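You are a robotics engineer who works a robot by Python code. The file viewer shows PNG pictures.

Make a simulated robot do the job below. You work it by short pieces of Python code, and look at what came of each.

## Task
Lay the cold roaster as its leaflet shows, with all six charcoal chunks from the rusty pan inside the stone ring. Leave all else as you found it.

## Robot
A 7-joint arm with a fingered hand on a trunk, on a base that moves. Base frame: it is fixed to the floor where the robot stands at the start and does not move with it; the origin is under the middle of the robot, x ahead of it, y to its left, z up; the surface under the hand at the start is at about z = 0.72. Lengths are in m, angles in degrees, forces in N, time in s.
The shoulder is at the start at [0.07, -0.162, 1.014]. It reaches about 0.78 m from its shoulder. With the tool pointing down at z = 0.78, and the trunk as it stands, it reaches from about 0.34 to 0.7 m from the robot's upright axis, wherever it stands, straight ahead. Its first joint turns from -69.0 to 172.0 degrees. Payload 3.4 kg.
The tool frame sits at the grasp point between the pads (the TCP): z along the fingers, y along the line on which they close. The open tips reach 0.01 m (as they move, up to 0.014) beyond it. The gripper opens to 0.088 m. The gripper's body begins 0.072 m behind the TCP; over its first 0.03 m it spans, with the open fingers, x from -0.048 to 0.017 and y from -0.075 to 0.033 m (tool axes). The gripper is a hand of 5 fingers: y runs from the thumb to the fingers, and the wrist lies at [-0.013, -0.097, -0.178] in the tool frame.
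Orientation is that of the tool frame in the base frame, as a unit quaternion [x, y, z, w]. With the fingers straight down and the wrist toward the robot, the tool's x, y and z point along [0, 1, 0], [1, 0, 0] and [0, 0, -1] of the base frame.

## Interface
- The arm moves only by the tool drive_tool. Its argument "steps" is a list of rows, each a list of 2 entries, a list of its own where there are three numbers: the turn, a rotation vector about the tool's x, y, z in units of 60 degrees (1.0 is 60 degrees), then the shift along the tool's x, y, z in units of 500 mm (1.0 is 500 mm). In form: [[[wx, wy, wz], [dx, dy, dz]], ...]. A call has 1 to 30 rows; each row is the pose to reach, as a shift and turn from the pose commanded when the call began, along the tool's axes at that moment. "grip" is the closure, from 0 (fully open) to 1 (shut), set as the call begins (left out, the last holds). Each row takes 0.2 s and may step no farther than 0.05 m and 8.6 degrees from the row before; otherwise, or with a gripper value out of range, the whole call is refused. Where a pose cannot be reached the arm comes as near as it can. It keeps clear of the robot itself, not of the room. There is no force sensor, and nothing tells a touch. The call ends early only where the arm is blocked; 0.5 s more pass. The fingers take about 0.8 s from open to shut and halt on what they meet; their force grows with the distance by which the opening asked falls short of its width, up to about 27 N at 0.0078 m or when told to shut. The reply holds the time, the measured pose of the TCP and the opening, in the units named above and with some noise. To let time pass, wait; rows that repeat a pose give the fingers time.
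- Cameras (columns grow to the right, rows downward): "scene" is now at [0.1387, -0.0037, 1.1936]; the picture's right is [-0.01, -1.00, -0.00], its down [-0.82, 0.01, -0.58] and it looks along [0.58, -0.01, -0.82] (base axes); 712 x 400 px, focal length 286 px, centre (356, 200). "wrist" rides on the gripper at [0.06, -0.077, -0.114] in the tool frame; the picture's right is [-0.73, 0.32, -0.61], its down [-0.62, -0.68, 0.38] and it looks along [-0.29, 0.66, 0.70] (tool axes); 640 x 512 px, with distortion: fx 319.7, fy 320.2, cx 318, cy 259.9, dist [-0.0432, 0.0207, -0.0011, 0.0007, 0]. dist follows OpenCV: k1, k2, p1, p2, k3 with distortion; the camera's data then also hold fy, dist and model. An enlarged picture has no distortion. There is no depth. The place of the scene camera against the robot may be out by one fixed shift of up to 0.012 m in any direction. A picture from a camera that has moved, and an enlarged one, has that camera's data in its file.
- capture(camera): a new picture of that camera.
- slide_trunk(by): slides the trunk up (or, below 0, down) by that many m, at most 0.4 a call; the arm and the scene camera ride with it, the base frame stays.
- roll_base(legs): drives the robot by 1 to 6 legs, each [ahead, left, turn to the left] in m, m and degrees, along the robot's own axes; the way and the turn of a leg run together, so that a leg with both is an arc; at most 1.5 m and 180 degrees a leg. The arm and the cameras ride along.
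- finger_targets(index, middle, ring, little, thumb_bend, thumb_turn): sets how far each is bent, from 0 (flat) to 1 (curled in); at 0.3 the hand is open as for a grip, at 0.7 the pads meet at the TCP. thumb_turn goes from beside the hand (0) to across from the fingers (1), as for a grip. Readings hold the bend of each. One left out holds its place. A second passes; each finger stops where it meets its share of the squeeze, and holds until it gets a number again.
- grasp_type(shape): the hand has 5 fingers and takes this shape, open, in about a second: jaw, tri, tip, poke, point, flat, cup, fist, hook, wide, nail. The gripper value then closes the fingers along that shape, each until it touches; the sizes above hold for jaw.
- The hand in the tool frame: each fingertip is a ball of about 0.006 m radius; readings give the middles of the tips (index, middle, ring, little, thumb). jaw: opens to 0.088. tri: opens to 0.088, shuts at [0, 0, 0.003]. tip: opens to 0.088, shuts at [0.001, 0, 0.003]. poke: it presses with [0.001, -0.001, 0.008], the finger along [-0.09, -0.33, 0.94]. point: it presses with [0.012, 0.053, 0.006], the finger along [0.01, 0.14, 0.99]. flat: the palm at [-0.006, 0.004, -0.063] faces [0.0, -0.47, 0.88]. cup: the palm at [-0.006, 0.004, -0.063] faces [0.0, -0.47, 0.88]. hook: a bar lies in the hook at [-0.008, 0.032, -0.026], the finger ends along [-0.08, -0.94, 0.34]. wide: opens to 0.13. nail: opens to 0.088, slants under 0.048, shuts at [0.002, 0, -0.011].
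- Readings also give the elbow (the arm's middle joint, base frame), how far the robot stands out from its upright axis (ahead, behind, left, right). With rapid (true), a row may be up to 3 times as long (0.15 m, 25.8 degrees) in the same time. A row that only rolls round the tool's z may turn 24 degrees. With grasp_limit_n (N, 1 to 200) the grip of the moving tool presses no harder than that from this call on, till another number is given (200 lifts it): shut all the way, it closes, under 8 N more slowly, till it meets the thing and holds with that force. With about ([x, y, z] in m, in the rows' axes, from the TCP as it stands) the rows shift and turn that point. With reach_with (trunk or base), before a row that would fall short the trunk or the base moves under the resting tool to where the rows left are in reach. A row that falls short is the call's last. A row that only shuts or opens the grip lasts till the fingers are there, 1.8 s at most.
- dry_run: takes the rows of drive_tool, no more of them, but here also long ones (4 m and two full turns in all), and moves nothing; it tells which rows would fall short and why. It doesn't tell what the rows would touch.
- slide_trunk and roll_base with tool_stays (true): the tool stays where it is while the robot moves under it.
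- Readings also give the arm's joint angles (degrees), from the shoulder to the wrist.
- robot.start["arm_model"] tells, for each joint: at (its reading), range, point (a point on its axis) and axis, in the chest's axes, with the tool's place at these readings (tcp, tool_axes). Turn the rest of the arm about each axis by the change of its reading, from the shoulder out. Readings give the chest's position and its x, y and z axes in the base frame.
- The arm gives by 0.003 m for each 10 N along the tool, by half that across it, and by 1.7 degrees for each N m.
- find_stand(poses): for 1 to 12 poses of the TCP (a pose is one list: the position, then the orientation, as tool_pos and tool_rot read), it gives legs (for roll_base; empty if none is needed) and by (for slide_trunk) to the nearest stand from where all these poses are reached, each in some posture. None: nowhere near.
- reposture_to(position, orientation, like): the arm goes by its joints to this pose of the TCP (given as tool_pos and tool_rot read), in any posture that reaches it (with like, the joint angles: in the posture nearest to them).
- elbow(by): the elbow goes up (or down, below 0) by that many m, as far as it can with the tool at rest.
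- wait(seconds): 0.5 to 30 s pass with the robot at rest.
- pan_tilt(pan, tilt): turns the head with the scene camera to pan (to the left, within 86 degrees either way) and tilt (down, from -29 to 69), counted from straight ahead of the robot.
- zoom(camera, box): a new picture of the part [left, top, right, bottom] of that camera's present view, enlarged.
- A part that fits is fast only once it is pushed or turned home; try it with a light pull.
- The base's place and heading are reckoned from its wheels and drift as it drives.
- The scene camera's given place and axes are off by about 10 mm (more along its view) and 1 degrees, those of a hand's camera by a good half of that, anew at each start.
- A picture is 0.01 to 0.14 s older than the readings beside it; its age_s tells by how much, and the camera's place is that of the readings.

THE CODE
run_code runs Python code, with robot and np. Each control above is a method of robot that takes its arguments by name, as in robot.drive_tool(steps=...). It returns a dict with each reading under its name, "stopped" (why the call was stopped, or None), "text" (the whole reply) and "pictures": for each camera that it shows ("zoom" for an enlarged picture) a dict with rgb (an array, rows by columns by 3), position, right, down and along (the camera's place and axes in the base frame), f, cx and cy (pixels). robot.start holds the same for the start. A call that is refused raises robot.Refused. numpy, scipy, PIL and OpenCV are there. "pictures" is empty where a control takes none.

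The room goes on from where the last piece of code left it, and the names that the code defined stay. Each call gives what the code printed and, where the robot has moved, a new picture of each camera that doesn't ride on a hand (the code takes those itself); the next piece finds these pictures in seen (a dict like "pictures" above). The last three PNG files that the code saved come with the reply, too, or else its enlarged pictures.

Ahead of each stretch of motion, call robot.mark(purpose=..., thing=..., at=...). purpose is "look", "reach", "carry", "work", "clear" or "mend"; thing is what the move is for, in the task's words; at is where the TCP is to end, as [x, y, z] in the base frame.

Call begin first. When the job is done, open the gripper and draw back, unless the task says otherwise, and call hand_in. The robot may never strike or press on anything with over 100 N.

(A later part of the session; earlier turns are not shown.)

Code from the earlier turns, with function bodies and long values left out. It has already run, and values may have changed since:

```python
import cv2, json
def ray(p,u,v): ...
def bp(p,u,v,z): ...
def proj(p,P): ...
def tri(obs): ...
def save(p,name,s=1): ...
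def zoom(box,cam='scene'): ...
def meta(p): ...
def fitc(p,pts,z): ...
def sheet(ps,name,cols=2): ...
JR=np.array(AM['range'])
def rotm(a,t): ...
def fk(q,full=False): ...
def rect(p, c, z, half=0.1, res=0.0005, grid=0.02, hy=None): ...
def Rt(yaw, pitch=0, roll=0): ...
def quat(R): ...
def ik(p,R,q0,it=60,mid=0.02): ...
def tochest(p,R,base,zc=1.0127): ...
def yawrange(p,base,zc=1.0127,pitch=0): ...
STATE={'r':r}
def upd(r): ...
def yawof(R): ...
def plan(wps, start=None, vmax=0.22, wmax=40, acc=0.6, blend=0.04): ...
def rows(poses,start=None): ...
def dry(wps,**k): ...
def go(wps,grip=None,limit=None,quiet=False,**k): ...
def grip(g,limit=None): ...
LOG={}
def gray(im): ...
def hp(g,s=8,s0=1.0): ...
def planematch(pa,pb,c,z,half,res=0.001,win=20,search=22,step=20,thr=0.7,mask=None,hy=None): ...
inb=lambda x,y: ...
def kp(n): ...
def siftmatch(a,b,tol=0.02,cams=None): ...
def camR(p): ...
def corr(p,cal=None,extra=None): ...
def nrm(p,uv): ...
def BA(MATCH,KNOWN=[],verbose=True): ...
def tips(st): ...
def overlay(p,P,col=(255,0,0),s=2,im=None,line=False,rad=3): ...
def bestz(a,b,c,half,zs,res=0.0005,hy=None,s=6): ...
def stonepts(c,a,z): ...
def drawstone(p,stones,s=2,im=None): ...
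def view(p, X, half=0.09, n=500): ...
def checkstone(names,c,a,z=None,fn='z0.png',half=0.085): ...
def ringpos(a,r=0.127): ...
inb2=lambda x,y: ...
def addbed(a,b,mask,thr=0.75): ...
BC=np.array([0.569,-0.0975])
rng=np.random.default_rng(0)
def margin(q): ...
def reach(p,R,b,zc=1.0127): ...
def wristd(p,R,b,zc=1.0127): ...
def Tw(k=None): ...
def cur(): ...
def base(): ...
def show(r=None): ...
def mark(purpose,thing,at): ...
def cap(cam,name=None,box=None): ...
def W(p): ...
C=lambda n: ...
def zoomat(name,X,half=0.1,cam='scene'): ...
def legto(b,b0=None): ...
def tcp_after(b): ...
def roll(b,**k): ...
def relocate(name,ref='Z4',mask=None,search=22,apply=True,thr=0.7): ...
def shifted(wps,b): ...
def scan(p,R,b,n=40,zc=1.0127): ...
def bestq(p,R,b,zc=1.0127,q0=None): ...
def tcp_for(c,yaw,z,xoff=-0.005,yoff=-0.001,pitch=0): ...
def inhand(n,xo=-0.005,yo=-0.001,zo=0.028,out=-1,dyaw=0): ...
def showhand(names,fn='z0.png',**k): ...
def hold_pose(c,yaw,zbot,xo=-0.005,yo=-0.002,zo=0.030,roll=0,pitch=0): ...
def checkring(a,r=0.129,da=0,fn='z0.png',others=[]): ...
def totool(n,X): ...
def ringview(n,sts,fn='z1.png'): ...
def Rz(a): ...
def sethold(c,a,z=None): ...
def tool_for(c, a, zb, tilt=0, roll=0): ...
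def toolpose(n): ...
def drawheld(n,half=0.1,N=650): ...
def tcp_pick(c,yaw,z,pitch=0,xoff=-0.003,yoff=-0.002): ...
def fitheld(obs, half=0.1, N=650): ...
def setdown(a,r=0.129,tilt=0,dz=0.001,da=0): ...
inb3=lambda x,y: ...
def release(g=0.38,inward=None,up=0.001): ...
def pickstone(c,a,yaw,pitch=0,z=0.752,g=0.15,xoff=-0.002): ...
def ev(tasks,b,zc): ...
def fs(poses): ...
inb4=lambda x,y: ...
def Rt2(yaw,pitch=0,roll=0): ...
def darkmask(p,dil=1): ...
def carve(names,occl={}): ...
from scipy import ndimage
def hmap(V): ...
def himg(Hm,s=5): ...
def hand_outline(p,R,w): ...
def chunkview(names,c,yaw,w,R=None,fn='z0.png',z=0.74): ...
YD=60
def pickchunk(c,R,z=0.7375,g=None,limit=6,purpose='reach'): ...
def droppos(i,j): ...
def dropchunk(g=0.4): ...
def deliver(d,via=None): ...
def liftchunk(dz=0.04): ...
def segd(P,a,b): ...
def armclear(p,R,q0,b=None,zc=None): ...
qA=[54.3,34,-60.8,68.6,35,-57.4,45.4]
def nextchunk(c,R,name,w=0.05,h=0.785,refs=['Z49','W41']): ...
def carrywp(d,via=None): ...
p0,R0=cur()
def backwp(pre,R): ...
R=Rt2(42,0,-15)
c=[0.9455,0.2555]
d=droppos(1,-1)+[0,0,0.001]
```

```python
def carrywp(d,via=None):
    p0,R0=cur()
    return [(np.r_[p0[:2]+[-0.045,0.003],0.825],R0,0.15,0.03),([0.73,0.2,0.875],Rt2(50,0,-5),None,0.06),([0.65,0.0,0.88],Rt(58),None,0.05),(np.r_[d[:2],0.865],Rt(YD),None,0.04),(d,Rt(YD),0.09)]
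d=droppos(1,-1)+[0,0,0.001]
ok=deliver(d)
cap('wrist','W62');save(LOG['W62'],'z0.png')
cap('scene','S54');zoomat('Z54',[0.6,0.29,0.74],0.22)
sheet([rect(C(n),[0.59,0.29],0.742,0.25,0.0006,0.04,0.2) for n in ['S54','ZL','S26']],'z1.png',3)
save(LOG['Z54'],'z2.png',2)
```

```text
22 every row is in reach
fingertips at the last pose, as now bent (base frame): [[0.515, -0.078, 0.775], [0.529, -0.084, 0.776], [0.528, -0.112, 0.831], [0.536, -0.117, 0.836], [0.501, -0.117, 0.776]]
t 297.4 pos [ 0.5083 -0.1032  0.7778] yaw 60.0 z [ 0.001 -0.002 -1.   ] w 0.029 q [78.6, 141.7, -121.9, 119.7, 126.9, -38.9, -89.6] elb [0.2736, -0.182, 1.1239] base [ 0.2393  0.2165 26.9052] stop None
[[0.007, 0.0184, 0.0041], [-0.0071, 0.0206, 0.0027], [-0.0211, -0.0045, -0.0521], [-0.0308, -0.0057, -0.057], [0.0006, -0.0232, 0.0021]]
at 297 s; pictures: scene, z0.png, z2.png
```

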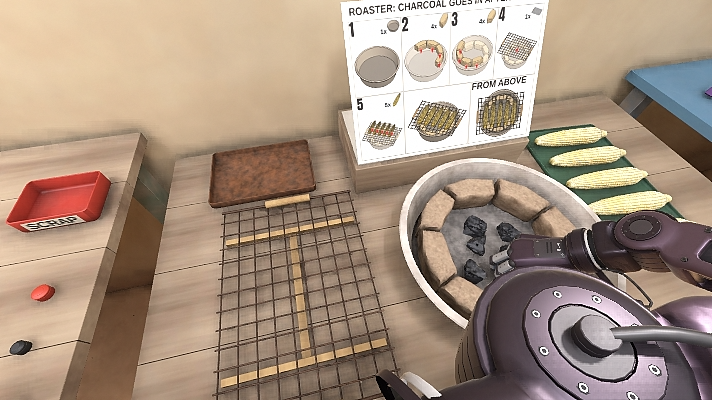

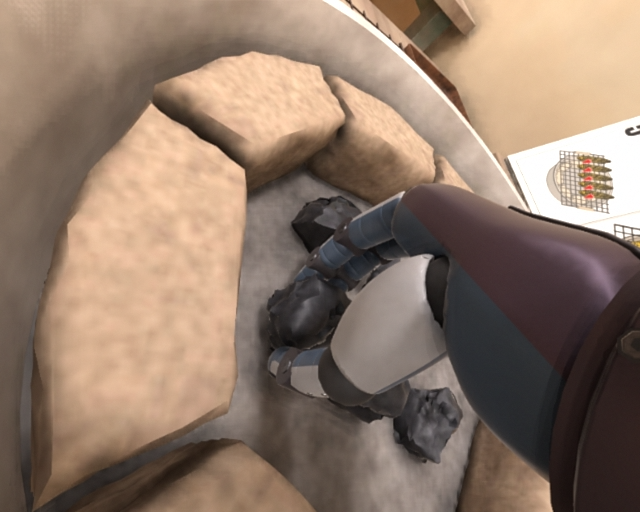

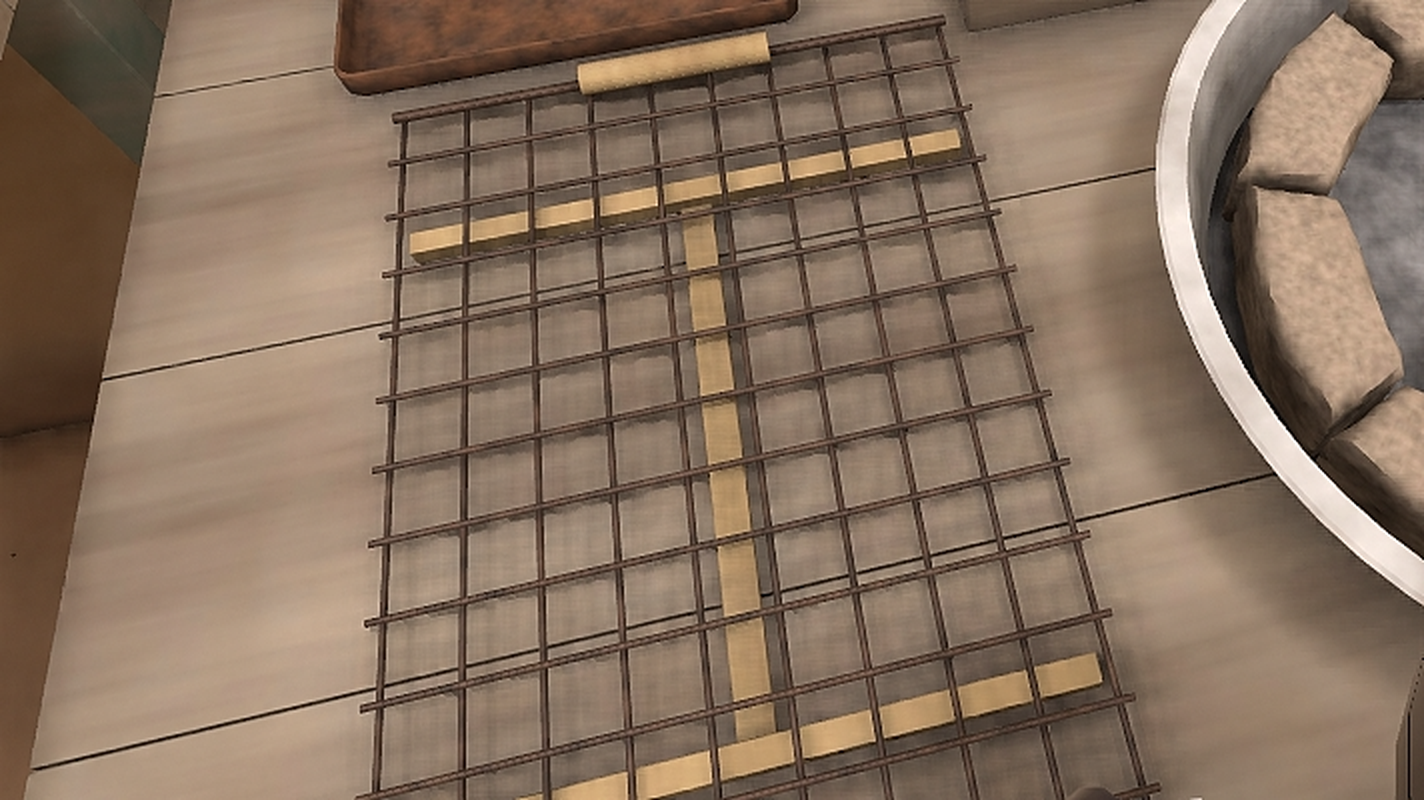

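View /workdir/runs/start0/z1.png

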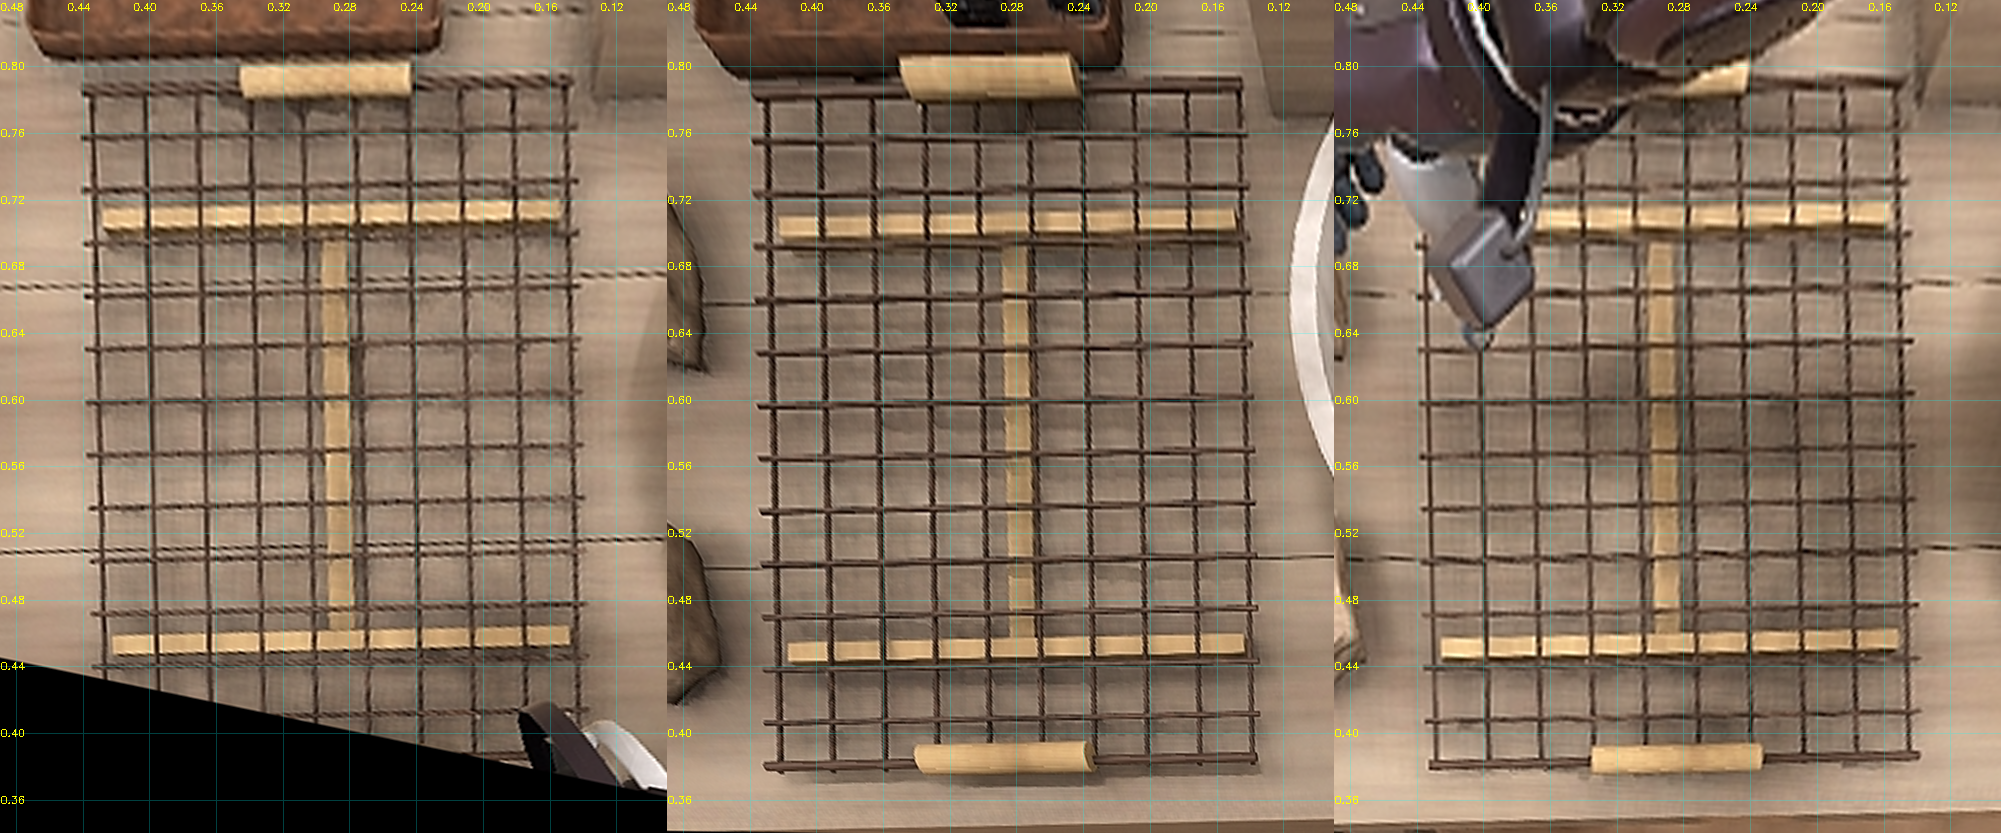

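```python
def gratewires(c,a,z,px=0.0317,py=0.0315,L=0.2025,Wd=0.1475):
    # z: height of the long wires' axis; a: heading of the long axis
    M=Rz(a);o=np.array([c[0],c[1],z]);segs=[]
    for j in range(10): segs.append((np.array([-L,(j-4.5)*py,0]),np.array([L,(j-4.5)*py,0])))
    for i in range(12): segs.append((np.array([(i-5.5)*px,-Wd,0.003]),np.array([(i-5.5)*px,Wd,0.003])))
    for s in(-1,1): segs.append((np.array([s*L,-Wd,0.004]),np.array([s*L,Wd,0.004])))
    return [(o+M@p,o+M@q) for p,q in segs]
def wirescore(p,sig=1.0):
    im=p['rgb'].astype(np.float32);g=np.log(im[...,1]+15)
    s=p['f']/286*sig
    return cv2.GaussianBlur(g,(0,0),3*s)-cv2.GaussianBlur(g,(0,0),0.8*s)
def gpts(x,lim=None):
    P=np.concatenate([np.linspace(a,b,40) for a,b in gratewires(x[:2],x[2],x[3],x[4],x[5])[:22]])
    return P
def fitgrate(names,x0,free=(0,1,2,3,4,5),near=None,sig=1.0):
    from scipy.optimize import minimize
    cams=[C(n) for n in names];S=[wirescore(p,sig) for p in cams];x0=np.array(x0,float);sc=np.array([0.002,0.002,0.5,0.002,0.0002,0.0002])
    P0=gpts(x0);sel=[]
    for p in cams:
        uv=proj(p,P0);H,Wd=p['rgb'].shape[:2];m=(uv[:,0]>8)&(uv[:,0]<Wd-8)&(uv[:,1]>8)&(uv[:,1]<H-8)&((P0-p['position'])@p['along']>0.4*np.linalg.norm(P0-p['position'],axis=1))
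        if near is not None: m&=np.linalg.norm(P0[:,:2]-x0[:2],axis=1)<near
        sel.append(m)
    def full(y): x=x0.copy();x[list(free)]+=y*sc[list(free)];return x
    def f(y):
        P=gpts(full(y));t=0
        for p,s,m in zip(cams,S,sel):
            uv=proj(p,P[m]);t-=np.clip(ndimage.map_coordinates(s,[uv[:,1],uv[:,0]],order=1,mode='nearest'),-0.1,0.4).mean()
        return t
    n=len(free);best=min((minimize(f,s,method='Nelder-Mead',options=dict(initial_simplex=s+np.vstack([np.zeros(n),np.eye(n)]),xatol=0.02,fatol=1e-5)) for s in [np.zeros(n)]+[rng.normal(0,1,n) for _ in range(3)]),key=lambda r:r.fun)
    x=full(best.x);print('grate',x.round(5),'score',round(-best.fun/len(names),3));return x
def drawgrate(p,x,s=2):
    im=cv2.resize(p['rgb'],None,fx=s,fy=s,interpolation=cv2.INTER_CUBIC)
    for a,b in gratewires(x[:2],x[2],x[3],x[4],x[5]):
        P=np.linspace(a,b,30);ok=(P-p['position'])@p['along']>0.4*np.linalg.norm(P-p['position'],axis=1)
        if ok.sum()>1: cv2.polylines(im,[np.round(((proj(p,P[ok])+0.5)*s-0.5)*8).astype(np.int32)],False,(0,255,0),1,cv2.LINE_AA,3)
    return im
GX=fitgrate(['Z54','ZL','S26'],[0.586,0.286,1.3,0.739,0.0317,0.0315])
for n in ['Z54','ZL','S26','W18','W22']: fitgrate([n],GX,free=(0,1,2))
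save(drawgrate(C('Z54'),GX),'z0.png')
TG=dict(pick=([0.586,0.286,0.733],Rt(91)),mid=([0.54,0.2,0.76],Rt(45)),mid2=([0.55,0.05,0.76],Rt(5)),place=([*BC,0.76],Rt(0)))
for b in [(0.1,0.2,10),(0.07,0.18,10),(0.07,0.15,15),(0.05,0.2,5)]:
    print(b,ev(TG,b,1.09))
```

```text
grate [0.5871 0.2892 1.1857 0.7337 0.032  0.032 ] score 0.218
grate [0.5863 0.289  1.1859 0.7337 0.032  0.032 ] score 0.22
grate [0.587  0.2891 1.198  0.7337 0.032  0.032 ] score 0.251
grate [0.5879 0.2897 1.2143 0.7337 0.032  0.032 ] score 0.202
grate [0.5853 0.286  1.0512 0.7337 0.032  0.032 ] score 0.126
grate [0.5868 0.2868 1.069  0.7337 0.032  0.032 ] score 0.1
(0.1, 0.2, 10) {'pick': (44, 40, 0.46), 'mid': (22, 13, 0.33), 'mid2': (15, 6, 0.3), 'place': (28, 20, 0.36)}
(0.07, 0.18, 10) {'pick': (42, 37, 0.49), 'mid': (29, 22, 0.36), 'mid2': (21, 13, 0.33), 'place': (32, 25, 0.37)}
(0.07, 0.15, 15) {'pick': (44, 39, 0.49), 'mid': (28, 20, 0.36), 'mid2': (18, 10, 0.32), 'place': (28, 20, 0.35)}
(0.05, 0.2, 5) {'pick': (38, 34, 0.52), 'mid': (36, 29, 0.39), 'mid2': (26, 20, 0.36), 'place': (41, 28, 0.4)}
at 297 s; pictures: z0.png
```

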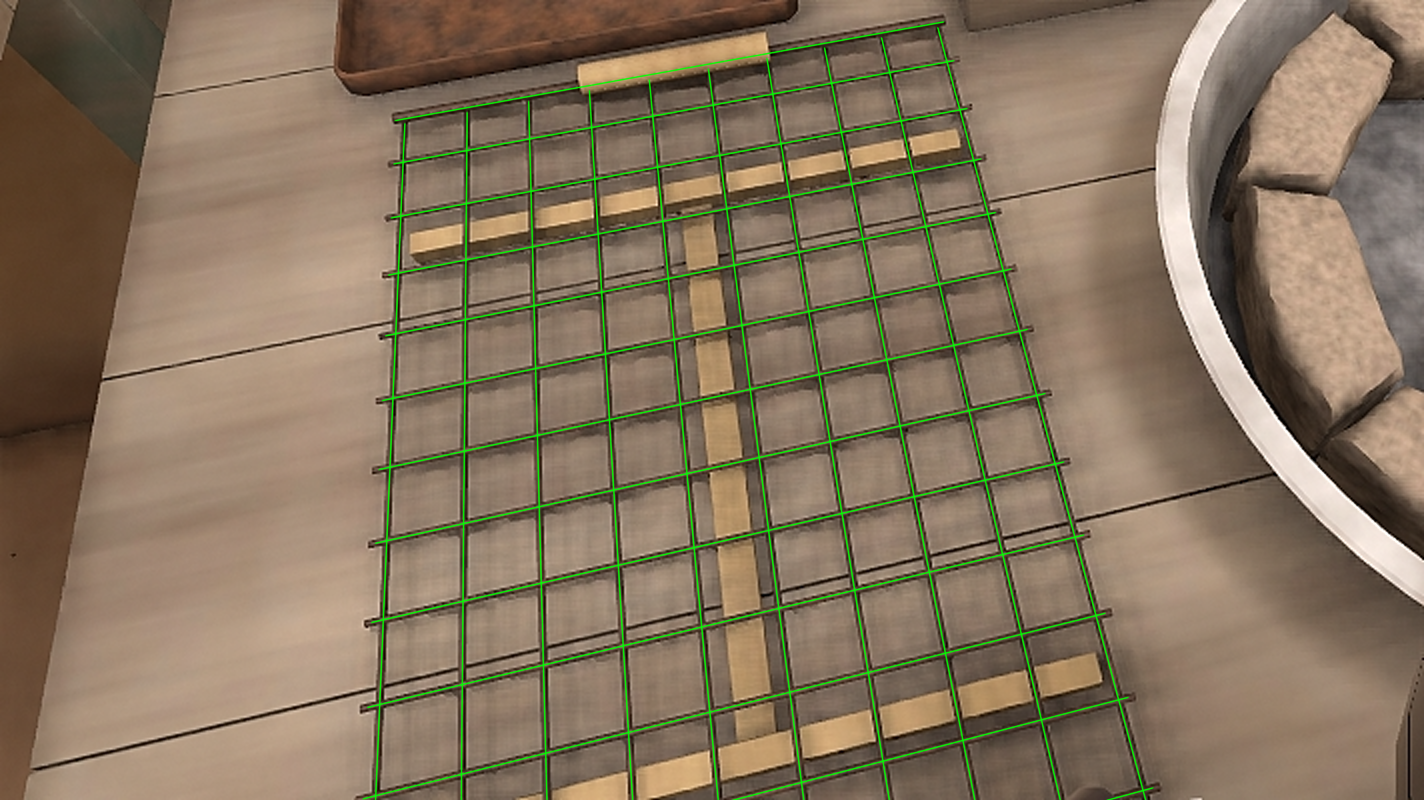

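```python
import inspect
show()
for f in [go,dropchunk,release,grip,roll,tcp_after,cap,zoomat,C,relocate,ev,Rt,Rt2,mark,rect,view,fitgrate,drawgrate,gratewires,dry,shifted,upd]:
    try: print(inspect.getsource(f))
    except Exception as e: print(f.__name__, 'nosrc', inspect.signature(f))
```

```text
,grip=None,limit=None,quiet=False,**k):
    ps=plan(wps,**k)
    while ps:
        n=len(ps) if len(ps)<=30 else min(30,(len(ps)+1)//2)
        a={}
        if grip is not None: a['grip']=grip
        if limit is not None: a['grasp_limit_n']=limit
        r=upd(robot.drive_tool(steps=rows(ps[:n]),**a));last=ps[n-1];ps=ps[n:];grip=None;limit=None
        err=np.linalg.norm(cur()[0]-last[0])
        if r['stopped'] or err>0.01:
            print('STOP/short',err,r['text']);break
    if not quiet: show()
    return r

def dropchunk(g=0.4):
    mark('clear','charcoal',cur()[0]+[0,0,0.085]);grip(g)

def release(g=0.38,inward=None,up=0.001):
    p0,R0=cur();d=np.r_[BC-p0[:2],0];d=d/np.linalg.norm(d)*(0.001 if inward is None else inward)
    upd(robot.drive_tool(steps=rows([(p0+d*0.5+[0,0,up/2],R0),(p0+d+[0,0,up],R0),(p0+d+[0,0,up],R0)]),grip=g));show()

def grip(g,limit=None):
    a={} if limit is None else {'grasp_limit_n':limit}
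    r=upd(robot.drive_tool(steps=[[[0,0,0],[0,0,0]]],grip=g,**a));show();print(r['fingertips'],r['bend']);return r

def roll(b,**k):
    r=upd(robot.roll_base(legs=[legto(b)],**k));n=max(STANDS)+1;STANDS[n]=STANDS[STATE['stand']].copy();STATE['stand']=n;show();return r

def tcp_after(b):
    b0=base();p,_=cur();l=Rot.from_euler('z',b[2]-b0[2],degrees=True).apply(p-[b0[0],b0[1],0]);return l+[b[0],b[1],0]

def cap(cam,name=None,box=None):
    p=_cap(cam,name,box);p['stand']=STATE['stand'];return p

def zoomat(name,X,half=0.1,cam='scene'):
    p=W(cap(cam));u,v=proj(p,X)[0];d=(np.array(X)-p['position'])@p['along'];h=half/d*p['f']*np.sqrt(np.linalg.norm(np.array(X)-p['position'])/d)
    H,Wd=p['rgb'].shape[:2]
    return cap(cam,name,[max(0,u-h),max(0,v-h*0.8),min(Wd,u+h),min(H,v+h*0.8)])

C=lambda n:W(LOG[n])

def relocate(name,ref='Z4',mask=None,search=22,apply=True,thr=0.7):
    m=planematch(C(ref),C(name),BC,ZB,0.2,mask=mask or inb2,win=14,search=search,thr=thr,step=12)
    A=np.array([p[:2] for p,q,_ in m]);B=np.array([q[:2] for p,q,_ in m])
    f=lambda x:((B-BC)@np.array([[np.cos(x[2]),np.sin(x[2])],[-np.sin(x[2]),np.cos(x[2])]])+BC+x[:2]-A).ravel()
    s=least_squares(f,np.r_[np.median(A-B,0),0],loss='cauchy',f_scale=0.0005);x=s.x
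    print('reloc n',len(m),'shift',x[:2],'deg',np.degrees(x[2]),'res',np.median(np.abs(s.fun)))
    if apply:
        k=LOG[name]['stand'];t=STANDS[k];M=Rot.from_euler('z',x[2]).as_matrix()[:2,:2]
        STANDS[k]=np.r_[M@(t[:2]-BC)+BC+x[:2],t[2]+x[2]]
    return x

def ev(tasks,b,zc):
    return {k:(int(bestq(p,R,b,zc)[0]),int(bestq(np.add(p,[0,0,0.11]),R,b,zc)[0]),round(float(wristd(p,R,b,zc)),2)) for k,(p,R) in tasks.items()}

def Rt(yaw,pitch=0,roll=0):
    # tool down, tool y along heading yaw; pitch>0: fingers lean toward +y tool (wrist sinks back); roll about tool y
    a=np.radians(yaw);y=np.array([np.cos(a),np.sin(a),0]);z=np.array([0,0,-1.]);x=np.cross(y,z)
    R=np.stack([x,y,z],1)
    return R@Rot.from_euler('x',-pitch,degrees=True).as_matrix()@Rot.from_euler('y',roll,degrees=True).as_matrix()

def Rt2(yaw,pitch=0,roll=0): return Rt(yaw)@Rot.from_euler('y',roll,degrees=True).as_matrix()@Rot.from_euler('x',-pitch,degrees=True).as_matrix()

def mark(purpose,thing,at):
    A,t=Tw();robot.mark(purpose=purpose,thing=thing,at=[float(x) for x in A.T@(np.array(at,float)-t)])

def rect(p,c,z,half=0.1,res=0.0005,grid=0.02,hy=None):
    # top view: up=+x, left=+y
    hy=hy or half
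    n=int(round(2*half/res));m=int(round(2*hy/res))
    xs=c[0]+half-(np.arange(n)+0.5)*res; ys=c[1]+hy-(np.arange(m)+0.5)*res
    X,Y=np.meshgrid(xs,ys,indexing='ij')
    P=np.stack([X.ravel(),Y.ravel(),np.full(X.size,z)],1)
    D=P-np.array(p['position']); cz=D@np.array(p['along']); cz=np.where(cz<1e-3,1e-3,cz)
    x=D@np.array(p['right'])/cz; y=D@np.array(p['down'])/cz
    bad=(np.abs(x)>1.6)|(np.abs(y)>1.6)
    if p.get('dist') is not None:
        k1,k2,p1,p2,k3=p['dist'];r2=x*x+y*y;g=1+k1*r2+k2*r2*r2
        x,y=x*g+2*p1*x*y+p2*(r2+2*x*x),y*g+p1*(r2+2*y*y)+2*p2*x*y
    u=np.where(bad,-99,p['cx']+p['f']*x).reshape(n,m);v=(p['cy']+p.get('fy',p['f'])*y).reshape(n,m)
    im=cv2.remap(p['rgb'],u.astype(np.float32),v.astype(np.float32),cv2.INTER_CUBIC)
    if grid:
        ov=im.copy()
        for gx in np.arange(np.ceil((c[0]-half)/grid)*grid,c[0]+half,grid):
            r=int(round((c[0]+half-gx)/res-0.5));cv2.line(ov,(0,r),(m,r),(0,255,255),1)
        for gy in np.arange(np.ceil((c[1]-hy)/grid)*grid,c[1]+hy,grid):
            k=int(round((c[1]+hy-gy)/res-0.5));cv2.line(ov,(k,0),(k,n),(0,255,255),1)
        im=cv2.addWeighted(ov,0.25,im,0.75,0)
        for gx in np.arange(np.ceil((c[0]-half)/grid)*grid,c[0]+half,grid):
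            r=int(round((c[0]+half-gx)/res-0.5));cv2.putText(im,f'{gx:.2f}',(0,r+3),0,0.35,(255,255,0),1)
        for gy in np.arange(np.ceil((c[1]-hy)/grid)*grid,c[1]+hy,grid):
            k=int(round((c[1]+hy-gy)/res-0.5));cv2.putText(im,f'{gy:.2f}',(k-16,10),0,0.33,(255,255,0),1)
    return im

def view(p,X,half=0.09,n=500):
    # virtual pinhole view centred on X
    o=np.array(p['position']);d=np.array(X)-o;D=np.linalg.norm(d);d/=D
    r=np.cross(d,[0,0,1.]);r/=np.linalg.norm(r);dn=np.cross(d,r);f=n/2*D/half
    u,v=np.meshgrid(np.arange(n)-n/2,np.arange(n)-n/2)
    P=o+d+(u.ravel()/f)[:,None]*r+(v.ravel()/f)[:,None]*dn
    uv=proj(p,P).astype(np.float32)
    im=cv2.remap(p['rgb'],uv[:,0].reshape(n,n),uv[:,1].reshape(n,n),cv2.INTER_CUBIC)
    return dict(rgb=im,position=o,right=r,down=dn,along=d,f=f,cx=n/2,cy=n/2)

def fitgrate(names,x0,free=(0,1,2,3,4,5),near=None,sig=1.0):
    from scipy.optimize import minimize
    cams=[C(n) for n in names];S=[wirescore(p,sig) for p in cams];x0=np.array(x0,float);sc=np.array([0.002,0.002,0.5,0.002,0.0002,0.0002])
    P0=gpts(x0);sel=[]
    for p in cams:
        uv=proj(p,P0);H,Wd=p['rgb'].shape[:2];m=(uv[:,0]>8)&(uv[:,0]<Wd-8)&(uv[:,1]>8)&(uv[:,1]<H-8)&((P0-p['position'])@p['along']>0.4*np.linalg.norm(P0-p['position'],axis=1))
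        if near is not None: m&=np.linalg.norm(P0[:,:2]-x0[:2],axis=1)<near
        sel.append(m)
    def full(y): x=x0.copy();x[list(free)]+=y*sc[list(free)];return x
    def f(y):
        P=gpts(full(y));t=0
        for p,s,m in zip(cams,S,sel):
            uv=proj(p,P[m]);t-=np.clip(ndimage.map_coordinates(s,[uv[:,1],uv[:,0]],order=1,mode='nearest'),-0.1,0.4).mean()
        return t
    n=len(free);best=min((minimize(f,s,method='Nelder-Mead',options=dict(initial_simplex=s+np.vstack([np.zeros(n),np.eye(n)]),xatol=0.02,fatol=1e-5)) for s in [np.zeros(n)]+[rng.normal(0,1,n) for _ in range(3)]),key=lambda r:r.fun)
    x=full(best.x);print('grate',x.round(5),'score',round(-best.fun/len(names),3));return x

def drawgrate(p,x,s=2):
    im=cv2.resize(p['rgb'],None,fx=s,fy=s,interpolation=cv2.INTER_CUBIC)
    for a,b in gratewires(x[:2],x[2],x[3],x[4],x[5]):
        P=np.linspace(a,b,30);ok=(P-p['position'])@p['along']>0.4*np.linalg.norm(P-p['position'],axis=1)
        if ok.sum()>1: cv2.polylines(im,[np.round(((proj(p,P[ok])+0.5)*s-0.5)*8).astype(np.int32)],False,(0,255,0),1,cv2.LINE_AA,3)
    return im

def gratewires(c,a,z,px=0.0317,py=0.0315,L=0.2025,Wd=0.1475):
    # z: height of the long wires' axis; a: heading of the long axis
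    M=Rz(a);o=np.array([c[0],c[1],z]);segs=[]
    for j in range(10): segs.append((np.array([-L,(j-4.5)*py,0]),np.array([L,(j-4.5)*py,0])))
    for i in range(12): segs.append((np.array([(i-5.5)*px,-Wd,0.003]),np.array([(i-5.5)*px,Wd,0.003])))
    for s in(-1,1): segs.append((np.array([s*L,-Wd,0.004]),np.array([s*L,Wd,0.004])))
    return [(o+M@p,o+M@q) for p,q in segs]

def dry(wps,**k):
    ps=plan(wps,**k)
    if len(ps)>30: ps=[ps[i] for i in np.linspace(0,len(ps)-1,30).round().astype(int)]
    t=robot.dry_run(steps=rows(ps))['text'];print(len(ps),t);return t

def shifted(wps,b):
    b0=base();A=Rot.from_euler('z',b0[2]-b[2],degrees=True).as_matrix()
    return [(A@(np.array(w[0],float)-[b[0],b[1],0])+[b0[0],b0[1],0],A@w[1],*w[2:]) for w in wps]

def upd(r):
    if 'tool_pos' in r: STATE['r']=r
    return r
at 297 s; pictures: none, as the robot has not moved
```

```python
show()
print(STATE['r']['text'])
```

```text
t 297.4 pos [ 0.5083 -0.1032  0.7778] yaw 60.0 z [ 0.001 -0.002 -1.   ] w 0.029 q [78.6, 141.7, -121.9, 119.7, 126.9, -38.9, -89.6] elb [0.2736, -0.182, 1.1239] base [ 0.2393  0.2165 26.9052] stop None
time: 297.4
tool_pos: [0.5111, -0.0997, 0.7778]
tool_rot: [0.258, 0.966, -0.001, 0.001]
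grip_width: 0.029
shape: tri
bend: [0.59, 0.57, 1.0, 1.0, 0.55, 1.0]
fingertips: [[0.007, 0.0184, 0.0041], [-0.0071, 0.0206, 0.0027], [-0.0211, -0.0045, -0.0521], [-0.0308, -0.0057, -0.057], [0.0006, -0.0232, 0.0021]]
joint angles: [78.6, 141.7, -121.9, 119.7, 126.9, -38.9, -89.6]
elbow: [0.2736, -0.182, 1.1239]
joints allow a turn about the tool's z of: [80.0, -190.0]
trunk travel left (down, up): [-0.581, 0.359]
robot x, y, heading: [0.2416, 0.2195, 27.0]
stands out: [0.261, 0.261, 0.261, 0.526]
chest position: [0.2398, 0.2179, 1.093]
chest axes: [[0.8915, 0.4531, 0.0013], [-0.4531, 0.8915, 0.0021], [-0.0002, -0.0025, 1.0]]
head pan, tilt: [-37.9, 53.9]
at 297 s; pictures: none, as the robot has not moved
```

```python
p,R=cur()
mark('clear','charcoal',p+[0.005,0.005,0.10])
grip(0.45)
p,R=cur()
go([(p+[0,0,0.04],R,0.10),(p+[0.005,0.005,0.10],R,0.18)])
cap('wrist','c6w');zoomat('c6z',[BC[0],BC[1],0.78],0.2)
sheet([LOG['c6w'],LOG['c6z']],'a.png')
```

```text
t 299.6 pos [ 0.5106 -0.1015  0.7765] yaw 60.0 z [-0.001 -0.002 -1.   ] w 0.0482 q [78.7, 141.2, -122.0, 119.6, 126.8, -38.7, -89.3] elb [0.2766, -0.1844, 1.1233] base [ 0.2393  0.2165 26.9052] stop None
[[0.0071, 0.0304, 0.0033], [-0.0072, 0.0299, 0.0025], [-0.0208, -0.0067, -0.0457], [-0.0298, -0.007, -0.0515], [0.0008, -0.0314, 0.0017]] [0.48, 0.48, 0.95, 0.96, 0.48, 0.99]
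t 301.1 pos [ 0.5178 -0.0967  0.8779] yaw 60.0 z [-0.001 -0.002 -1.   ] w 0.0482 q [57.7, 146.7, -101.7, 126.7, 146.8, -41.1, -95.0] elb [0.2774, -0.1583, 1.2221] base [ 0.2393  0.2165 26.9052] stop None
at 301 s; pictures: scene, a.png
```

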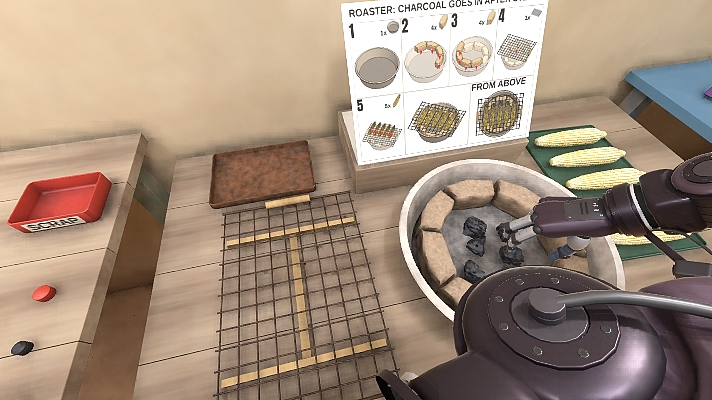

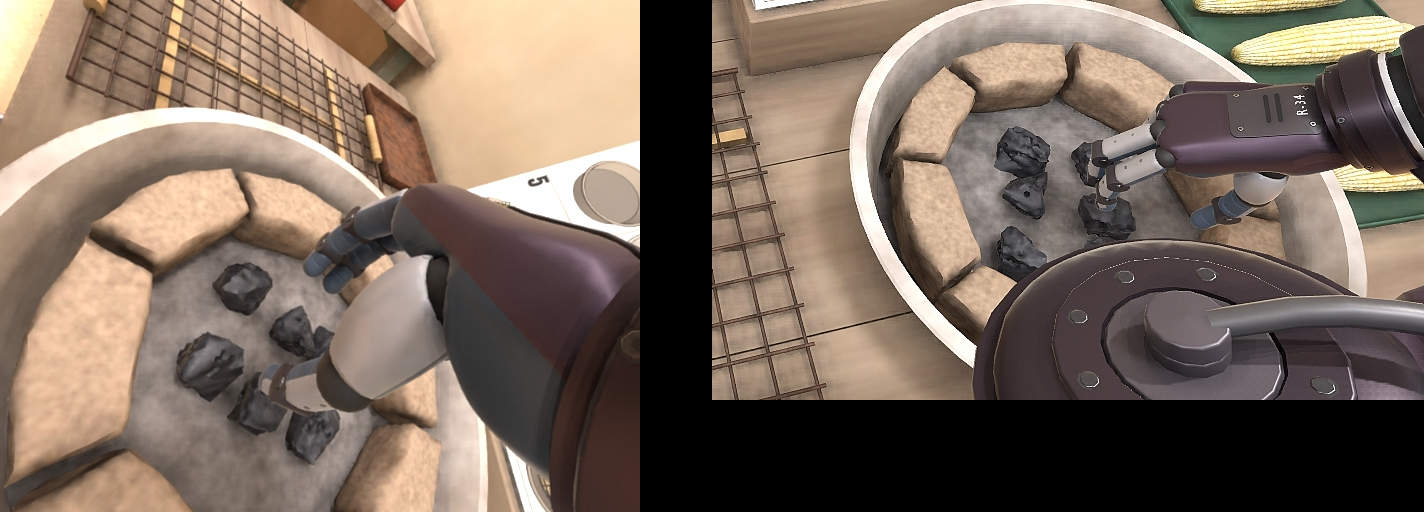

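```python
a=cap('scene','L4',[482,15,562,75]);b=cap('scene','L5',[350,90,420,160]);c=cap('scene','L6',[400,85,475,155]);d=cap('scene','L7',[465,72,540,147])
sheet([a,b,c,d],'a.png')
```

```text
at 301 s; pictures: a.png
```

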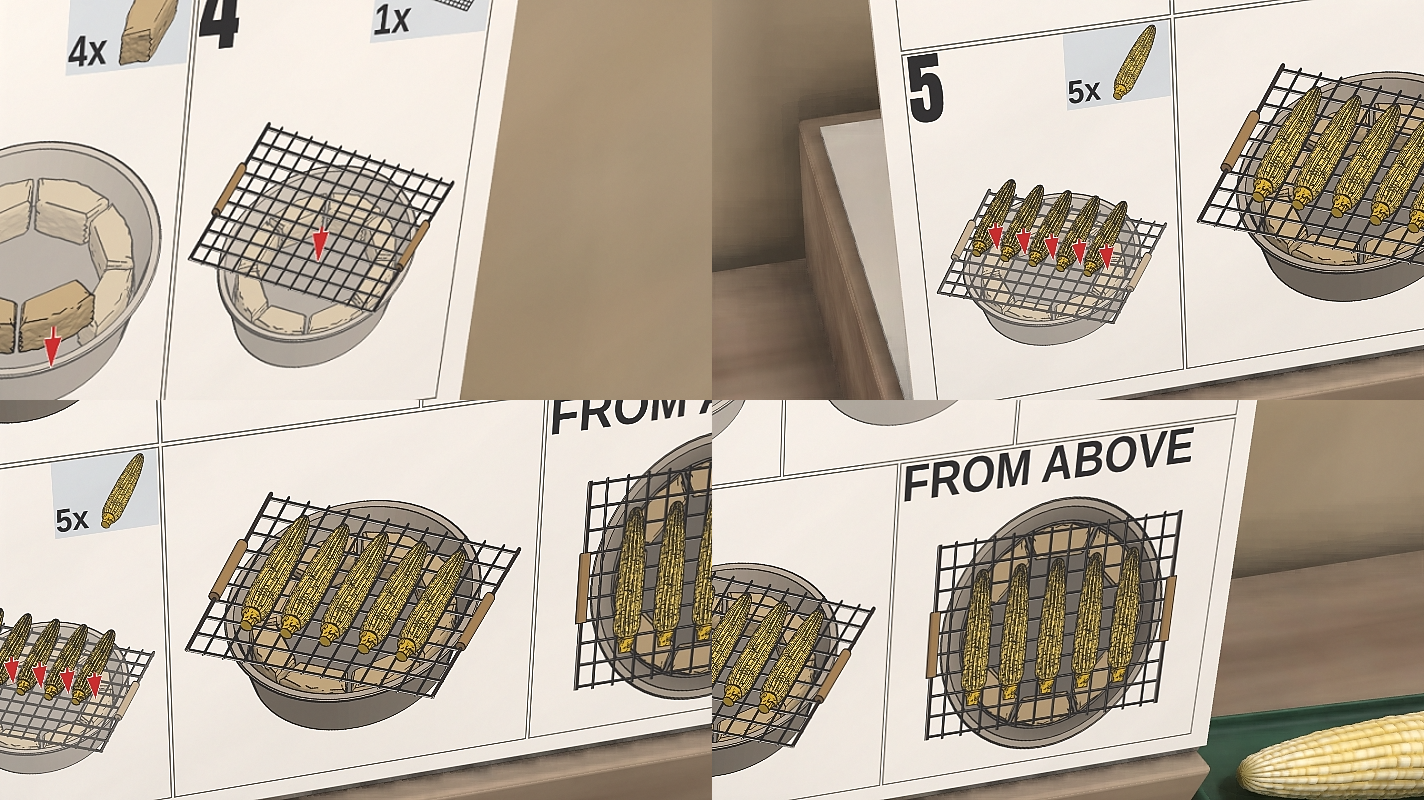

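```python
import time
print(JR)
t0=time.time()
def cobtasks(yawp,ppick=10,pplace=0,roll_=0):
    T={}
    for k,x in enumerate([0.54,0.69,0.85]): T['p%d'%k]=(np.array([x,-0.465,0.75]),Rt2(0,ppick,roll_))
    for k,o in enumerate([0.128,0,-0.128]): T['g%d'%k]=(np.array([0.569,-0.0975+o,0.856]),Rt2(yawp,pplace,roll_))
    return T
for b in [(0.25,-0.15,0),(0.25,-0.15,-30),(0.25,-0.15,-60),(0.28,-0.05,-30),(0.28,-0.05,-60),(0.28,-0.25,-20),(0.22,-0.1,-45)]:
    print(b,ev(cobtasks(-90),b,1.09))
print(time.time()-t0)
```

```text
[[ -66.  170.]
 [ -23.  147.]
 [-147.  147.]
 [   2.  144.]
 [-164.  164.]
 [ -81.   81.]
 [-172.  172.]]
(0.25, -0.15, 0) {'p0': (6, -99, 0.27), 'p1': (26, 16, 0.35), 'p2': (52, 43, 0.47), 'g0': (-99, -99, 0.5), 'g1': (-99, 3, 0.39), 'g2': (-99, 7, 0.3)}
(0.25, -0.15, -30) {'p0': (15, 3, 0.3), 'p1': (42, 33, 0.41), 'p2': (31, 38, 0.55), 'g0': (-99, -99, 0.56), 'g1': (-99, -99, 0.46), 'g2': (-99, 1, 0.38)}
(0.25, -0.15, -60) {'p0': (33, 23, 0.37), 'p1': (23, 25, 0.49), 'p2': (-99, -99, 0.63), 'g0': (-99, -99, 0.59), 'g1': (-99, -99, 0.5), 'g2': (-99, -99, 0.44)}
(0.28, -0.05, -30) {'p0': (26, 16, 0.35), 'p1': (51, 41, 0.44), 'p2': (34, 46, 0.56), 'g0': (-99, -99, 0.46), 'g1': (-99, 1, 0.37), 'g2': (-99, 14, 0.32)}
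(0.28, -0.05, -60) {'p0': (44, 35, 0.42), 'p1': (30, 33, 0.52), 'p2': (-99, -99, 0.64), 'g0': (-99, -99, 0.5), 'g1': (-99, -99, 0.43), 'g2': (-99, -99, 0.39)}
(0.28, -0.25, -20) {'p0': (-99, -99, 0.23), 'p1': (22, 12, 0.33), 'p2': (39, 36, 0.47), 'g0': (-99, -99, 0.61), 'g1': (-99, -99, 0.5), 'g2': (-99, -99, 0.4)}
(0.22, -0.1, -45) {'p0': (35, 25, 0.38), 'p1': (39, 43, 0.5), 'p2': (-99, -99, 0.63), 'g0': (-99, -99, 0.56), 'g1': (-99, -99, 0.48), 'g2': (-99, -99, 0.43)}
7.391313552856445
at 301 s; pictures: none, as the robot has not moved
```

```python
print(Rt2(0,0,20).round(2), Rt2(0,0,20)@[-0.013,-0.097,-0.178])
t0=time.time()
for ro in (15,25):
  for pp in (-15,-28):
    for b in [(0.25,-0.15,0),(0.28,-0.1,0),(0.28,-0.05,-15),(0.25,-0.15,20),(0.28,-0.1,-25)]:
        e=ev(cobtasks(-90,5,pp,-ro),b,1.09)
        print(ro,pp,b,list(e.values()))
print(time.time()-t0)
```

```text
[[ 0.    1.    0.  ]
 [ 0.94  0.    0.34]
 [ 0.34  0.   -0.94]] [-0.097  -0.0731  0.1628]
15 -15 (0.25, -0.15, 0) [(1, -99, 0.24), (23, 13, 0.34), (38, 30, 0.47), (-99, -99, 0.48), (9, 7, 0.39), (5, 9, 0.32)]
15 -15 (0.28, -0.1, 0) [(5, -99, 0.26), (23, 13, 0.34), (41, 32, 0.46), (1, 2, 0.43), (7, 12, 0.33), (1, 7, 0.27)]
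15 -15 (0.28, -0.05, -15) [(14, 3, 0.3), (36, 27, 0.39), (47, 39, 0.51), (-99, -99, 0.43), (10, 10, 0.35), (10, 8, 0.31)]
15 -15 (0.25, -0.15, 20) [(1, -99, 0.24), (18, 7, 0.31), (40, 27, 0.44), (5, 3, 0.43), (3, 7, 0.33), (-99, 1, 0.26)]
15 -15 (0.28, -0.1, -25) [(10, -99, 0.28), (31, 26, 0.38), (43, 37, 0.52), (-99, -99, 0.49), (1, 3, 0.4), (15, 13, 0.35)]
15 -28 (0.25, -0.15, 0) [(1, -99, 0.24), (23, 13, 0.34), (38, 30, 0.47), (2, 7, 0.45), (10, 14, 0.36), (6, 12, 0.3)]
15 -28 (0.28, -0.1, 0) [(5, -99, 0.26), (23, 13, 0.34), (41, 32, 0.46), (5, 8, 0.39), (6, 15, 0.31), (3, 8, 0.26)]
15 -28 (0.28, -0.05, -15) [(14, 3, 0.3), (36, 27, 0.39), (47, 39, 0.51), (3, 10, 0.4), (13, 17, 0.33), (13, 10, 0.31)]
15 -28 (0.25, -0.15, 20) [(1, -99, 0.24), (18, 7, 0.31), (40, 27, 0.44), (5, 7, 0.39), (5, 6, 0.3), (-99, 1, 0.25)]
15 -28 (0.28, -0.1, -25) [(10, -99, 0.28), (31, 26, 0.38), (43, 37, 0.52), (-99, -99, 0.45), (8, 12, 0.38), (18, 14, 0.34)]
25 -15 (0.25, -0.15, 0) [(-99, -99, 0.23), (12, 9, 0.33), (29, 24, 0.47), (-99, -99, 0.51), (10, 1, 0.42), (9, 4, 0.35)]
25 -15 (0.28, -0.1, 0) [(2, -99, 0.25), (20, 10, 0.33), (33, 26, 0.45), (3, -99, 0.45), (11, 6, 0.36), (8, 3, 0.31)]
25 -15 (0.28, -0.05, -15) [(11, -99, 0.29), (29, 23, 0.38), (41, 34, 0.5), (-99, -99, 0.45), (12, 4, 0.38), (8, 4, 0.34)]
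25 -15 (0.25, -0.15, 20) [(-99, -99, 0.23), (16, 4, 0.31), (30, 19, 0.43), (8, -99, 0.45), (5, 4, 0.36), (2, -99, 0.29)]
25 -15 (0.28, -0.1, -25) [(8, -99, 0.27), (21, 20, 0.38), (38, 32, 0.51), (-99, -99, 0.51), (-99, -99, 0.43), (12, 6, 0.38)]
25 -28 (0.25, -0.15, 0) [(-99, -99, 0.23), (12, 9, 0.33), (29, 24, 0.47), (6, 1, 0.47), (15, 8, 0.39), (13, 7, 0.34)]
25 -28 (0.28, -0.1, 0) [(2, -99, 0.25), (20, 10, 0.33), (33, 26, 0.45), (10, 7, 0.42), (11, 12, 0.34), (10, 5, 0.3)]
25 -28 (0.28, -0.05, -15) [(11, -99, 0.29), (29, 23, 0.38), (41, 34, 0.5), (7, 5, 0.42), (17, 9, 0.36), (10, 5, 0.34)]
25 -28 (0.25, -0.15, 20) [(-99, -99, 0.23), (16, 4, 0.31), (30, 19, 0.43), (10, 7, 0.41), (5, 10, 0.33), (4, -99, 0.28)]
25 -28 (0.28, -0.1, -25) [(8, -99, 0.27), (21, 20, 0.38), (38, 32, 0.51), (-99, -99, 0.48), (9, 5, 0.41), (14, 8, 0.37)]
29.537937879562378
at 301 s; pictures: none, as the robot has not moved
```

```python
t0=time.time()
for ro in (0,15,25):
  for pp in (-15,-28):
    for b in [(0.25,-0.1,0),(0.2,-0.1,0),(0.25,-0.05,-15),(0.25,0.0,-10),(0.25,-0.1,-25)]:
        e=ev(cobtasks(-90,5,pp,ro),b,1.09)
        print(ro,pp,b,list(e.values()))
print(time.time()-t0)
```

```text
0 -15 (0.25, -0.1, 0) [(14, 3, 0.3), (34, 25, 0.38), (53, 43, 0.5), (-99, 2, 0.41), (1, 11, 0.32), (-99, 5, 0.25)]
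0 -15 (0.2, -0.1, 0) [(19, 9, 0.32), (44, 35, 0.42), (46, 43, 0.54), (-99, 4, 0.44), (2, 11, 0.36), (-99, 8, 0.3)]
0 -15 (0.25, -0.05, -15) [(25, 15, 0.34), (49, 40, 0.43), (38, 44, 0.56), (-99, 1, 0.41), (1, 15, 0.33), (-99, 12, 0.29)]
0 -15 (0.25, 0.0, -10) [(34, 25, 0.38), (57, 44, 0.46), (22, 42, 0.57), (-99, 8, 0.36), (-99, 12, 0.29), (1, 6, 0.27)]
0 -15 (0.25, -0.1, -25) [(20, 10, 0.32), (46, 39, 0.43), (34, 43, 0.56), (-99, -99, 0.47), (-99, 6, 0.38), (5, 19, 0.33)]
0 -28 (0.25, -0.1, 0) [(14, 3, 0.3), (34, 25, 0.38), (53, 43, 0.5), (-99, 7, 0.38), (-99, 10, 0.29), (-99, 3, 0.24)]
0 -28 (0.2, -0.1, 0) [(19, 9, 0.32), (44, 35, 0.42), (46, 43, 0.54), (2, 10, 0.41), (1, 11, 0.33), (-99, 10, 0.29)]
0 -28 (0.25, -0.05, -15) [(25, 15, 0.34), (49, 40, 0.43), (38, 44, 0.56), (-99, 7, 0.38), (4, 17, 0.31), (4, 12, 0.28)]
0 -28 (0.25, 0.0, -10) [(34, 25, 0.38), (57, 44, 0.46), (22, 42, 0.57), (2, 14, 0.33), (-99, 11, 0.28), (8, 7, 0.27)]
0 -28 (0.25, -0.1, -25) [(20, 10, 0.32), (46, 39, 0.43), (34, 43, 0.56), (-99, -99, 0.44), (1, 12, 0.36), (6, 20, 0.32)]
15 -15 (0.25, -0.1, 0) [(23, 13, 0.34), (43, 33, 0.41), (54, 46, 0.53), (-99, -99, 0.39), (-99, 1, 0.28), (-99, -99, 0.21)]
15 -15 (0.2, -0.1, 0) [(28, 18, 0.36), (53, 43, 0.44), (27, 41, 0.57), (-99, -99, 0.41), (-99, 5, 0.32), (-99, -99, 0.25)]
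15 -15 (0.25, -0.05, -15) [(35, 25, 0.38), (57, 46, 0.46), (-99, 37, 0.58), (-99, -99, 0.38), (-99, 3, 0.29), (-99, -99, 0.24)]
15 -15 (0.25, 0.0, -10) [(21, 36, 0.42), (49, 44, 0.49), (-99, 11, 0.6), (-99, 1, 0.33), (-99, 2, 0.25), (-99, -99, 0.22)]
15 -15 (0.25, -0.1, -25) [(28, 18, 0.36), (54, 46, 0.45), (-99, 38, 0.58), (-99, -99, 0.44), (-99, 1, 0.35), (-99, 7, 0.28)]
15 -28 (0.25, -0.1, 0) [(23, 13, 0.34), (43, 33, 0.41), (54, 46, 0.53), (-99, -99, 0.35), (-99, 1, 0.25), (-99, -99, 0.19)]
15 -28 (0.2, -0.1, 0) [(28, 18, 0.36), (53, 43, 0.44), (27, 41, 0.57), (-99, 2, 0.38), (-99, 3, 0.29), (-99, -99, 0.24)]
15 -28 (0.25, -0.05, -15) [(35, 25, 0.38), (57, 46, 0.46), (-99, 37, 0.58), (-99, 1, 0.34), (-99, 5, 0.26), (-99, 1, 0.23)]
15 -28 (0.25, 0.0, -10) [(21, 36, 0.42), (49, 44, 0.49), (-99, 11, 0.6), (-99, 4, 0.3), (-99, -99, 0.23), (-99, -99, 0.22)]
15 -28 (0.25, -0.1, -25) [(28, 18, 0.36), (54, 46, 0.45), (-99, 38, 0.58), (-99, -99, 0.4), (-99, 6, 0.32), (-99, 8, 0.27)]
25 -15 (0.25, -0.1, 0) [(13, 19, 0.36), (41, 39, 0.43), (44, 42, 0.54), (-99, -99, 0.38), (-99, -99, 0.27), (-99, -99, 0.19)]
25 -15 (0.2, -0.1, 0) [(15, 24, 0.38), (55, 49, 0.46), (-99, 35, 0.58), (-99, -99, 0.4), (-99, -99, 0.3), (-99, -99, 0.23)]
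25 -15 (0.25, -0.05, -15) [(19, 32, 0.41), (48, 45, 0.48), (-99, 19, 0.6), (-99, -99, 0.36), (-99, -99, 0.27), (-99, -99, 0.21)]
25 -15 (0.25, 0.0, -10) [(1, 34, 0.45), (39, 37, 0.51), (-99, -99, 0.62), (-99, -99, 0.31), (-99, -99, 0.23), (-99, -99, 0.19)]
25 -15 (0.25, -0.1, -25) [(35, 24, 0.38), (54, 48, 0.47), (-99, 22, 0.6), (-99, -99, 0.42), (-99, -99, 0.33), (-99, -99, 0.26)]
25 -28 (0.25, -0.1, 0) [(13, 19, 0.36), (41, 39, 0.43), (44, 42, 0.54), (-99, -99, 0.33), (-99, -99, 0.23), (-99, -99, 0.17)]
25 -28 (0.2, -0.1, 0) [(15, 24, 0.38), (55, 49, 0.46), (-99, 35, 0.58), (-99, -99, 0.36), (-99, -99, 0.27), (-99, -99, 0.21)]
25 -28 (0.25, -0.05, -15) [(19, 32, 0.41), (48, 45, 0.48), (-99, 19, 0.6), (-99, -99, 0.33), (-99, -99, 0.24), (-99, -99, 0.2)]
25 -28 (0.25, 0.0, -10) [(1, 34, 0.45), (39, 37, 0.51), (-99, -99, 0.62), (-99, -99, 0.28), (-99, -99, 0.2), (-99, -99, 0.2)]
25 -28 (0.25, -0.1, -25) [(35, 24, 0.38), (54, 48, 0.47), (-99, 22, 0.6), (-99, -99, 0.38), (-99, -99, 0.29), (-99, -99, 0.24)]
34.967137575149536
at 301 s; pictures: none, as the robot has not moved
```

```python
mark('reach','grate',[0.587,0.289,0.733])
r=roll((0.05,0.2,5),tool_stays=True)
print(r['text'][:300])
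upd(robot.pan_tilt(pan=-16,tilt=44))
cap('scene','G0');cap('wrist','G0w')
zoomat('G0b',[BC[0],BC[1],0.78],0.22);zoomat('G0g',[0.587,0.289,0.735],0.22)
sheet([LOG['G0w'],LOG['G0b'],LOG['G0g']],'a.png')
```

```text
t 305.5 pos [ 0.5198 -0.0928  0.8781] yaw 60.1 z [-0.001 -0.002 -1.   ] w 0.0482 q [35.7, 77.9, -33.5, 98.5, 105.5, -66.2, -44.4] elb [0.2308, -0.2411, 1.044] base [0.0471 0.2074 5.0052] stop None
time: 305.5
tool_pos: [0.5226, -0.0893, 0.8781]
tool_rot: [0.257, 0.966, -0.001, 0.0]
grip_width: 0.0482
shape: tri
bend: [0.48, 0.48, 0.95, 0.96, 0.48, 0.99]
fingertips: [[0.0071, 0.0304, 0.0033], [-0.0072, 0.0299, 0.0025], [-0.0208, -0.0067, -0.0457], [-0.0298, -0.007, -0.0515], [0.0008, -0.0314,
at 307 s; pictures: scene, a.png
```

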